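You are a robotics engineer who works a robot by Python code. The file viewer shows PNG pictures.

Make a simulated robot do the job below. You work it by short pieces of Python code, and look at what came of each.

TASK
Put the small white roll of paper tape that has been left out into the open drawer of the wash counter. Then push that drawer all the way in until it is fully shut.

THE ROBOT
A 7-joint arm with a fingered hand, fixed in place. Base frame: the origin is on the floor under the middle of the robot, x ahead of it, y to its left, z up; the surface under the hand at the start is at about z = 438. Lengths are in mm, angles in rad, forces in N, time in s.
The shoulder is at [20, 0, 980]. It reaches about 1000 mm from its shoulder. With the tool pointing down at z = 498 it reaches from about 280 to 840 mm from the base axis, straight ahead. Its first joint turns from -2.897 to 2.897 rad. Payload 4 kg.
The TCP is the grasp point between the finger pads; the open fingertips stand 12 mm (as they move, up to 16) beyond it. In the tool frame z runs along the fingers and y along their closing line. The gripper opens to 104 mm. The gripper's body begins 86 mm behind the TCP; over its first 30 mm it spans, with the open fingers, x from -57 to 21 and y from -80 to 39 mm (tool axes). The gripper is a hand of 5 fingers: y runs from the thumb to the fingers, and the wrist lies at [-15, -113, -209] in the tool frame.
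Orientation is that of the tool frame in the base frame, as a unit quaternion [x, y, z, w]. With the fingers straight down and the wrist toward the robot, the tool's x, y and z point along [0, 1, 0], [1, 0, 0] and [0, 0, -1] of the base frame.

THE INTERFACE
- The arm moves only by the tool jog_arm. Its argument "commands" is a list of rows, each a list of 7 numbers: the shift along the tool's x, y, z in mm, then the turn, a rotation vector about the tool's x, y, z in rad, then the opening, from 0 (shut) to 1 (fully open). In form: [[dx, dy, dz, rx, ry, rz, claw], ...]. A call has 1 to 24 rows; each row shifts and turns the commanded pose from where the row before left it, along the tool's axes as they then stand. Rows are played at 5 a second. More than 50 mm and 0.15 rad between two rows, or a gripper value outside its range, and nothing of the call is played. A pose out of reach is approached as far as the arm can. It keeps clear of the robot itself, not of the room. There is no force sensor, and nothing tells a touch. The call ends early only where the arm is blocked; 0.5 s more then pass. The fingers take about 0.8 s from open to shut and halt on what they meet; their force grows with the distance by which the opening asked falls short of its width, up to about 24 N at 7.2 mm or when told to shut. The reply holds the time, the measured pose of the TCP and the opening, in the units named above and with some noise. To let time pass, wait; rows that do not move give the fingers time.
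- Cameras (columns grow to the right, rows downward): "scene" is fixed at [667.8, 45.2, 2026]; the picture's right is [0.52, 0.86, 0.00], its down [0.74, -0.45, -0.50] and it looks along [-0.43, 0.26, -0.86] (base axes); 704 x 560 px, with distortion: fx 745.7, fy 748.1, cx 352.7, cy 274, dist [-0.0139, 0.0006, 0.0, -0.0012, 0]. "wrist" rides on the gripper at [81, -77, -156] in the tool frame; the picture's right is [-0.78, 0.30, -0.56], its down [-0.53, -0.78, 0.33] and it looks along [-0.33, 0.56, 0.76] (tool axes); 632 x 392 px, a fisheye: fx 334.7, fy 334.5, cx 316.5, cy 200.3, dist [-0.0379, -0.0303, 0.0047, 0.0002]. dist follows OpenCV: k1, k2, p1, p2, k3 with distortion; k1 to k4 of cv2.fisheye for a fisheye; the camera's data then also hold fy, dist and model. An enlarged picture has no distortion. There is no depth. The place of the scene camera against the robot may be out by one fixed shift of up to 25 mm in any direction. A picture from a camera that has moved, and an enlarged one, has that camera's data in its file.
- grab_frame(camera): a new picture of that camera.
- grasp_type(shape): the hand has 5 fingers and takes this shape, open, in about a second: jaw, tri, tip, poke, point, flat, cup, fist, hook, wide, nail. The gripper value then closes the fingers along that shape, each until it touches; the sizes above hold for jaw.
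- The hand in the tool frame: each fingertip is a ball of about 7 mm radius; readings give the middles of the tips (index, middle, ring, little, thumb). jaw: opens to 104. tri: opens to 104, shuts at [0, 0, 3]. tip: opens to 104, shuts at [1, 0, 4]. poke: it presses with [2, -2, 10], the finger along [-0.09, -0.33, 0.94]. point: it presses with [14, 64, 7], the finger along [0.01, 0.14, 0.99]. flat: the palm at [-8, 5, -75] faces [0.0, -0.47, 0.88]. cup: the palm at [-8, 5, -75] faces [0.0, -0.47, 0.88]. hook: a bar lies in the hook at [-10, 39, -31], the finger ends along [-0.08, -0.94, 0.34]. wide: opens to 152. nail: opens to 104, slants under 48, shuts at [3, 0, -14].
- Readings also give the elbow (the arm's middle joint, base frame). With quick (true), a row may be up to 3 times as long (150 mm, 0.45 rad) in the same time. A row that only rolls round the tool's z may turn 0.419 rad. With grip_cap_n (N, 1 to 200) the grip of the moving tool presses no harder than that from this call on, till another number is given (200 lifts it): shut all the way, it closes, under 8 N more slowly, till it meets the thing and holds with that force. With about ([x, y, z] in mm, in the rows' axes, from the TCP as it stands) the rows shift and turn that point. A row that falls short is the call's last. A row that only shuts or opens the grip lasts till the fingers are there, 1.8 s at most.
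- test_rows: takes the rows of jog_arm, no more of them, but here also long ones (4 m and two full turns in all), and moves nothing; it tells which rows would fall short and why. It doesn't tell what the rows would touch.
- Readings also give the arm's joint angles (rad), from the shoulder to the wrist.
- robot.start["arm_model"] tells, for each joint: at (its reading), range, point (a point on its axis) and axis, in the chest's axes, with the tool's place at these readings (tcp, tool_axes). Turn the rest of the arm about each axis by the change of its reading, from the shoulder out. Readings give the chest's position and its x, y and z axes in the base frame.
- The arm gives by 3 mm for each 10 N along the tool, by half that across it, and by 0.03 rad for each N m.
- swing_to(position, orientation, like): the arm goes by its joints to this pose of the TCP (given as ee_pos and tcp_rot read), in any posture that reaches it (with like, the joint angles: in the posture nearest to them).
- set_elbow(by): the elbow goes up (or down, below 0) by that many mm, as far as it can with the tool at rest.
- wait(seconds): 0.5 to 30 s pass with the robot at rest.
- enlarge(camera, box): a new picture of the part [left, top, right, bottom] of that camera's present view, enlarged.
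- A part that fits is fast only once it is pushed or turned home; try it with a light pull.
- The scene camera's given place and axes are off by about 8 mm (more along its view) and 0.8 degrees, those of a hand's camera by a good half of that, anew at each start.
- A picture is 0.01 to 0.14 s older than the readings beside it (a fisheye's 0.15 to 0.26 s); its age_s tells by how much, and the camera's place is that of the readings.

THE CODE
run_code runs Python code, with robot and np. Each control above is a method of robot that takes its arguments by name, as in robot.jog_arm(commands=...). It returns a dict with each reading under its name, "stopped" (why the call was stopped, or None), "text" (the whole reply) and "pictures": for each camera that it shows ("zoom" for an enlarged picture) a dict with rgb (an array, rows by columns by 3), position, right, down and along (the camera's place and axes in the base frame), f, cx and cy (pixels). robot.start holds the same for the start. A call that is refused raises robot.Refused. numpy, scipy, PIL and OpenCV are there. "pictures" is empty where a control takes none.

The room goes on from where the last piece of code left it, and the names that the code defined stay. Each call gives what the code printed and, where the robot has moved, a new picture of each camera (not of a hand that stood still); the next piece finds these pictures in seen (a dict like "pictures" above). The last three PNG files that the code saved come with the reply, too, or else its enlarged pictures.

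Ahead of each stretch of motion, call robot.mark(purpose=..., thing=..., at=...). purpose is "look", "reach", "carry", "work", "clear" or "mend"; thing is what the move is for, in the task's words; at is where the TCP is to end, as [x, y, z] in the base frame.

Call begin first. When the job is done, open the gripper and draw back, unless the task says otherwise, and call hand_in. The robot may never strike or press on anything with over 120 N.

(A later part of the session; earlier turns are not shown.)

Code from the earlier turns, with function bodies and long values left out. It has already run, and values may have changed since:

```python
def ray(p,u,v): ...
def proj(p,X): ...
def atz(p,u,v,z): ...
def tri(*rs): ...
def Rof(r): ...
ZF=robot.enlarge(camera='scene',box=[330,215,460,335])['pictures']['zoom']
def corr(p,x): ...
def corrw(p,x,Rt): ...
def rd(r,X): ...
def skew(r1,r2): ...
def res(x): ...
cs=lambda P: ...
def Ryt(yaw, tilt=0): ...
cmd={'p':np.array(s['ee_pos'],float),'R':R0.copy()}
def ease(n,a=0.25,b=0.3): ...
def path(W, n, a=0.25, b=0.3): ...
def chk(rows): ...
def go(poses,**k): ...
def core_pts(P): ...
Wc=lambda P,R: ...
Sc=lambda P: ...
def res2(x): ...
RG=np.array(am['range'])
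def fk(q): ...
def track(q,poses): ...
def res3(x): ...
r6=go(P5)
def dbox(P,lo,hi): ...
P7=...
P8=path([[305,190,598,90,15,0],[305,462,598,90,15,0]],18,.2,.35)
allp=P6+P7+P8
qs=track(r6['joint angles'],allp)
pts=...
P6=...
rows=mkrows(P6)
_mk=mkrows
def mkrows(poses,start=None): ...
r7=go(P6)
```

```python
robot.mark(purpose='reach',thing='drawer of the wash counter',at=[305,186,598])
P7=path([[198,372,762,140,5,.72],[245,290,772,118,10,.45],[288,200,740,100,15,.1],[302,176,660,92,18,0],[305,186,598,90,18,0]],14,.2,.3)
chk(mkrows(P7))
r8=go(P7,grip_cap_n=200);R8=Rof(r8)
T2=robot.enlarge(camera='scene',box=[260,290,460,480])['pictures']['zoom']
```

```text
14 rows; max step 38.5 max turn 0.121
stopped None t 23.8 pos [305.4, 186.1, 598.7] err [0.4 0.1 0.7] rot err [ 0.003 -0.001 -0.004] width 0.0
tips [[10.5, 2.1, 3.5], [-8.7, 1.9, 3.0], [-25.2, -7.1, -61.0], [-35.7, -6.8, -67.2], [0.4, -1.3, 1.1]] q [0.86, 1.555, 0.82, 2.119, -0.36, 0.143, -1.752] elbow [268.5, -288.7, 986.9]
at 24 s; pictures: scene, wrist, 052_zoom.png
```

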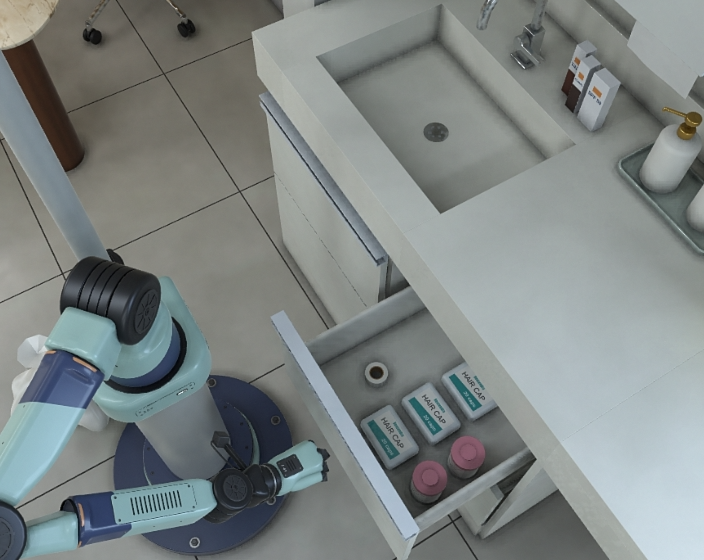

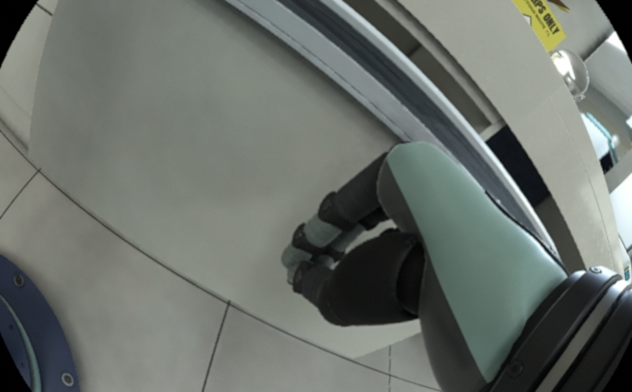

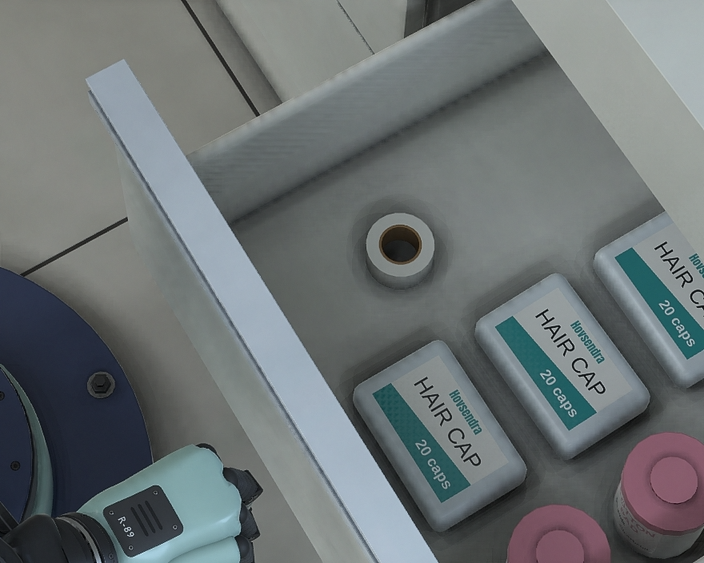

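```python
print('knuckle',atz(cs(T2),262,490,635),atz(cs(T2),256,528,635))
print('rail corner',atz(cs(T2),86,79,708.5),atz(cs(T2),125,59,708.5),'neighbour',atz(cs(ZF),266,211,708.5),atz(cs(ZF),318,183,708.5))
robot.mark(purpose='work',thing='drawer of the wash counter',at=[305,468,598])
P8=path([[305,186,598,90,18,0],[305,444,598,90,18,0]],19,.3,.3)
chk(mkrows(P8))
r9=go(P8);R9=Rof(r9)
T3=robot.enlarge(camera='scene',box=[330,215,460,335])['pictures']['zoom']
T4=robot.enlarge(camera='scene',box=[330,230,600,520])['pictures']['zoom']
```

```text
knuckle [318.847 217.28  635.   ] [337.851 201.931 635.   ]
rail corner [ 39.986 245.347 708.5  ] [ 40.041 274.589 708.5  ] neighbour [ 36.209 493.394 708.5  ] [ 35.662 520.599 708.5  ]
19 rows; max step 19.4 max turn 0.0
stopped None t 28.1 pos [305.4, 442.4, 598.6] err [ 0.4 -1.6  0.6] rot err [-0.003 -0.002 -0.   ] width 0.0
tips [[9.4, 2.8, 3.5], [-9.8, 1.3, 2.4], [-25.8, -4.9, -66.3], [-36.5, -6.3, -70.3], [0.4, -1.3, 1.1]] q [0.093, 1.587, 0.944, 1.845, -0.084, -0.208, -1.557] elbow [395.1, -33.3, 975.8]
at 28 s; pictures: scene, wrist, 055_zoom.png, 056_zoom.png
```

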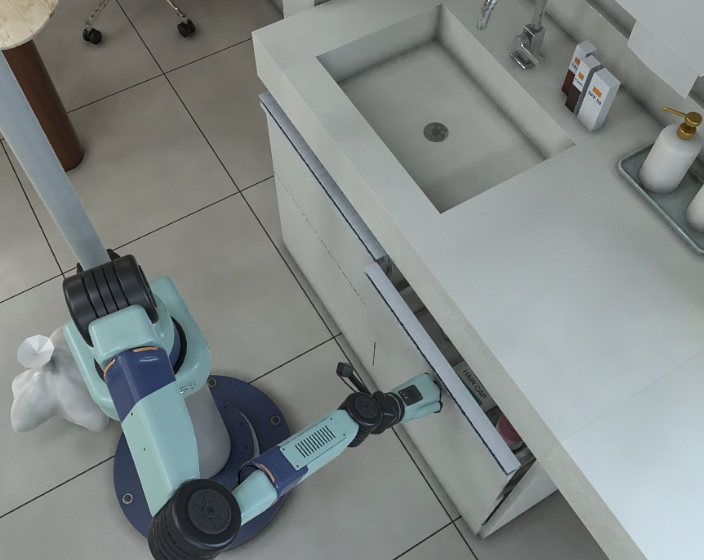

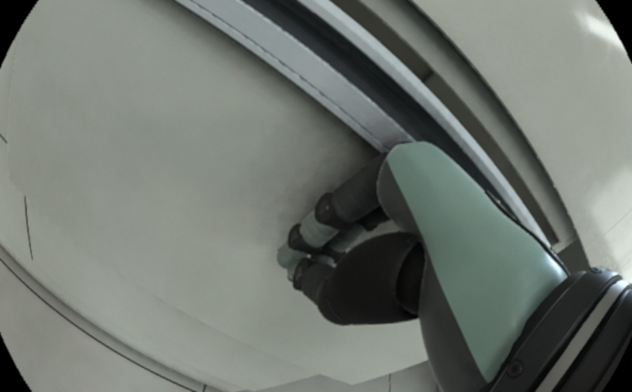

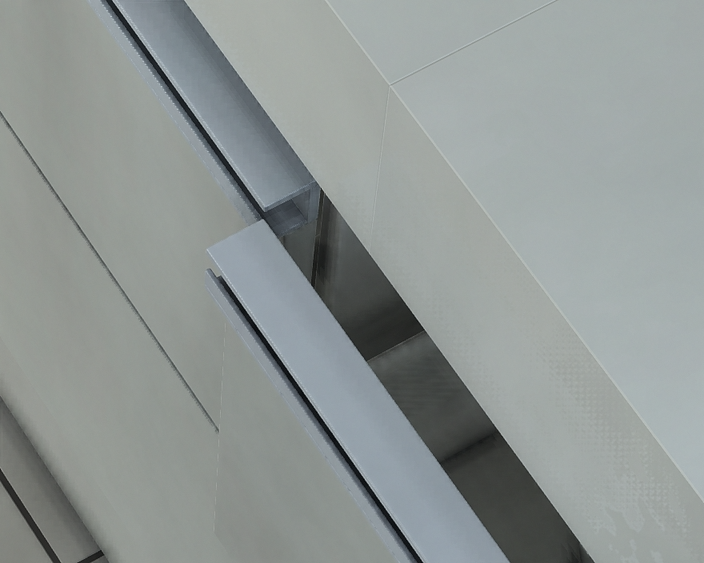

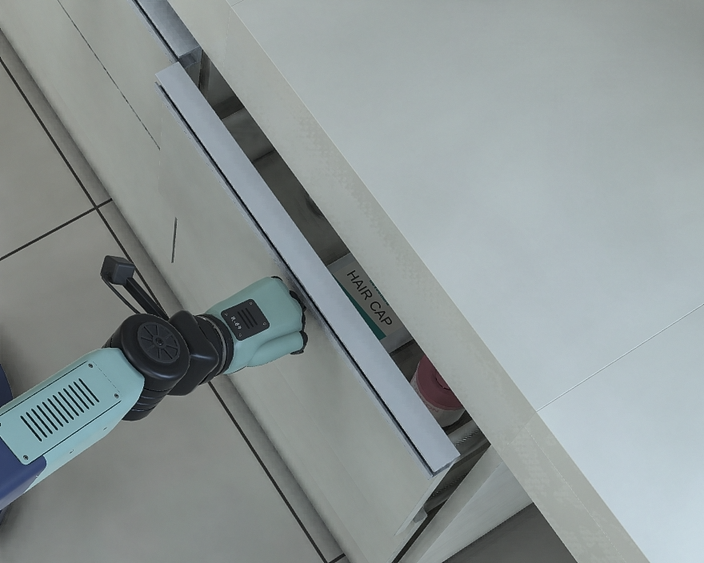

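```python
print('rail',atz(cs(T3),207,251,708.5),atz(cs(T3),263,219,708.5),'neighbour',atz(cs(T3),264,210,708.5),atz(cs(T3),316,182,708.5))
```

```text
rail [ 40.355 460.691 708.5  ] [ 38.995 490.125 708.5  ] neighbour [ 35.333 492.91  708.5  ] [ 34.781 520.116 708.5  ]
at 28 s; pictures: none, as the robot has not moved
```

```python
robot.mark(purpose='work',thing='drawer of the wash counter',at=[305,475,598])
P9=[(np.array([305,y,598.]),Ryt(90,18),0) for y in (449,457,465,471,475,477.5,479,479)]
r10=go(P9);R10=Rof(r10)
T5=robot.enlarge(camera='scene',box=[330,215,460,335])['pictures']['zoom']
T6=robot.enlarge(camera='scene',box=[450,410,580,550])['pictures']['zoom']
```

```text
stopped None t 30.1 pos [305.9, 477.1, 597.1] err [ 0.9 -1.9 -0.9] rot err [-0.009 -0.004 -0.001] width 0.0
tips [[9.4, 2.8, 3.5], [-9.8, 1.3, 2.4], [-25.8, -4.9, -66.3], [-36.5, -6.3, -70.3], [0.4, -1.3, 1.1]] q [0.005, 1.593, 0.956, 1.773, -0.066, -0.213, -1.531] elbow [402.8, -3.4, 975.1]
at 30 s; pictures: scene, wrist, 059_zoom.png, 060_zoom.png
```

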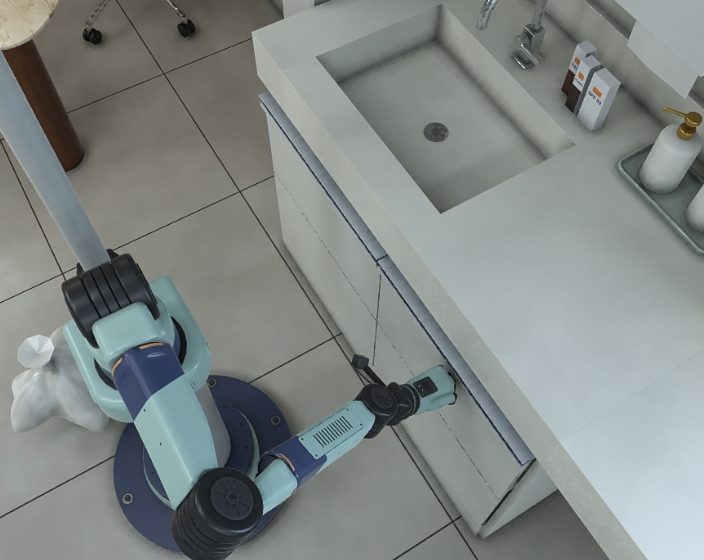

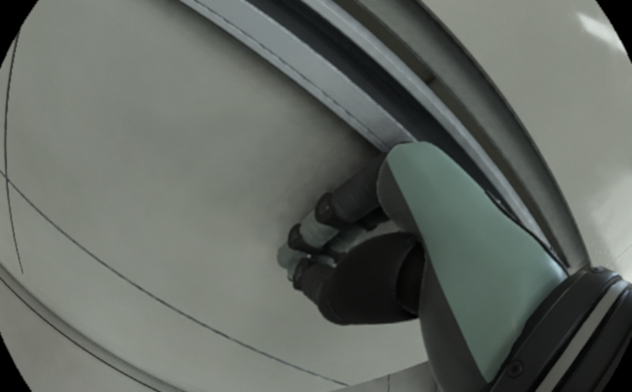

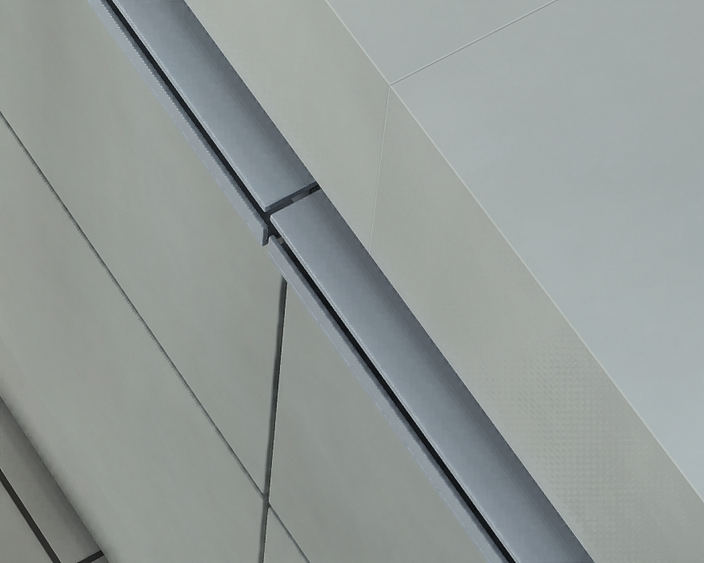

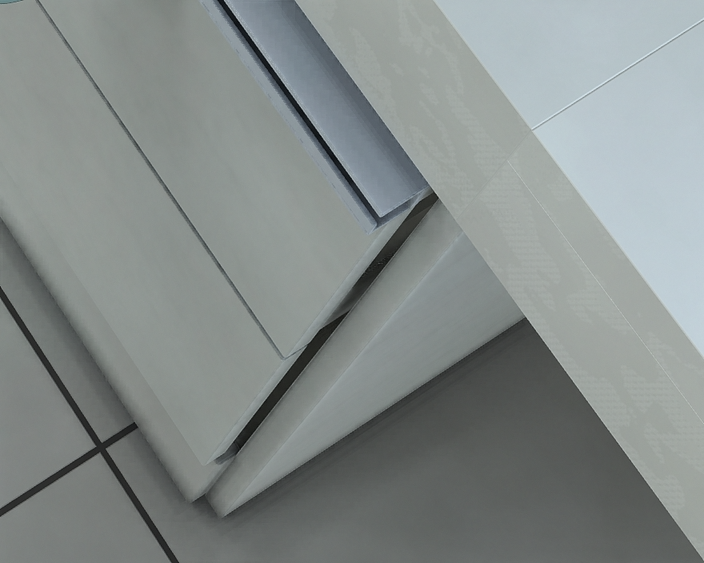

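```python
print('rail',atz(cs(T5),271,217,708.5),'neighbour',atz(cs(T5),264,210,708.5))
robot.mark(purpose='clear',thing='drawer of the wash counter',at=[305,345,635])
P10=path([[305,479,598,90,18,0],[305,445,600,90,18,0],[305,400,612,90,18,.45],[305,345,635,90,18,1]],8,.3,.35)
chk(mkrows(P10))
r11=go(P10)
T7=robot.enlarge(camera='scene',box=[330,215,460,335])['pictures']['zoom']
T8=robot.enlarge(camera='scene',box=[450,410,580,550])['pictures']['zoom']
d=np.abs(T7['rgb'].astype(int)-T5['rgb'].astype(int)).mean(2);print('diff',d.mean(),np.percentile(d,99.5))
```

```text
rail [ 39.908 493.667 708.5  ] neighbour [ 35.333 492.91  708.5  ]
8 rows; max step 26.2 max turn 0.0
stopped None t 32.2 pos [305.0, 343.9, 633.7] err [ 0.  -1.1 -1.3] rot err [ 0.001  0.    -0.002] width 102.9
tips [[9.1, 56.5, 2.8], [-8.8, 58.9, 4.0], [-24.9, -6.9, -55.3], [-35.9, -9.3, -62.3], [0.2, -59.7, 2.3]] q [0.367, 1.477, 0.925, 2.061, -0.18, -0.138, -1.539] elbow [373.0, -135.5, 1018.9]
diff 1.354164143656817 8.0
at 32 s; pictures: scene, wrist, 063_zoom.png, 064_zoom.png
```

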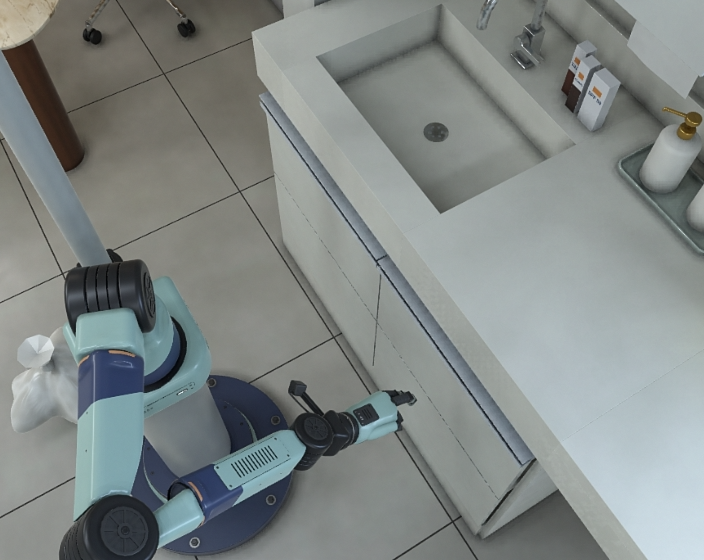

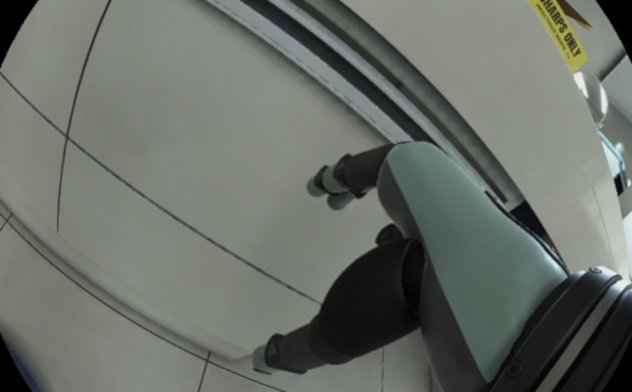

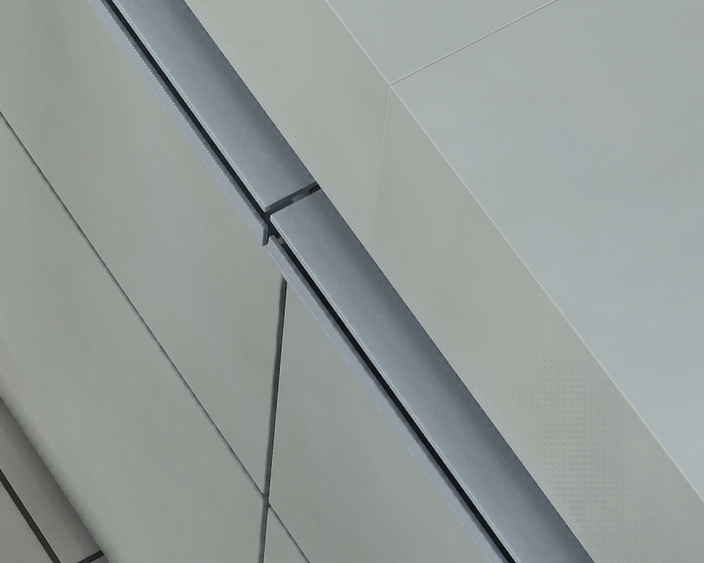

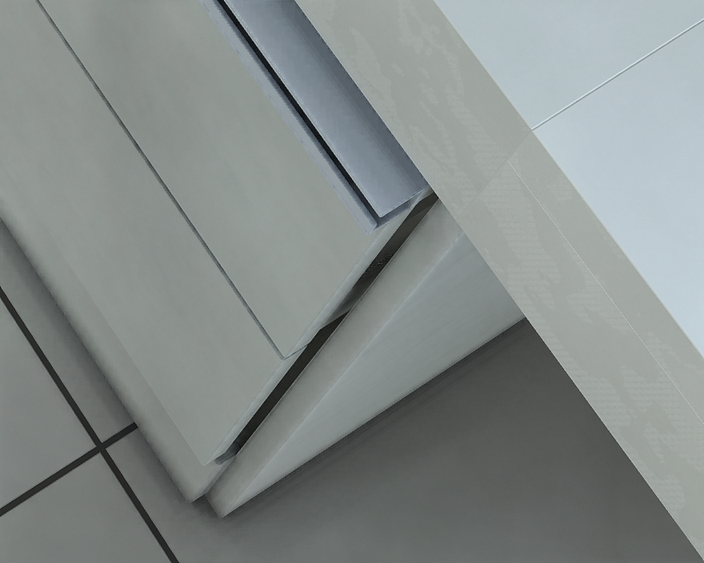

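Request:
hand_in()

```text
Handed in.
```

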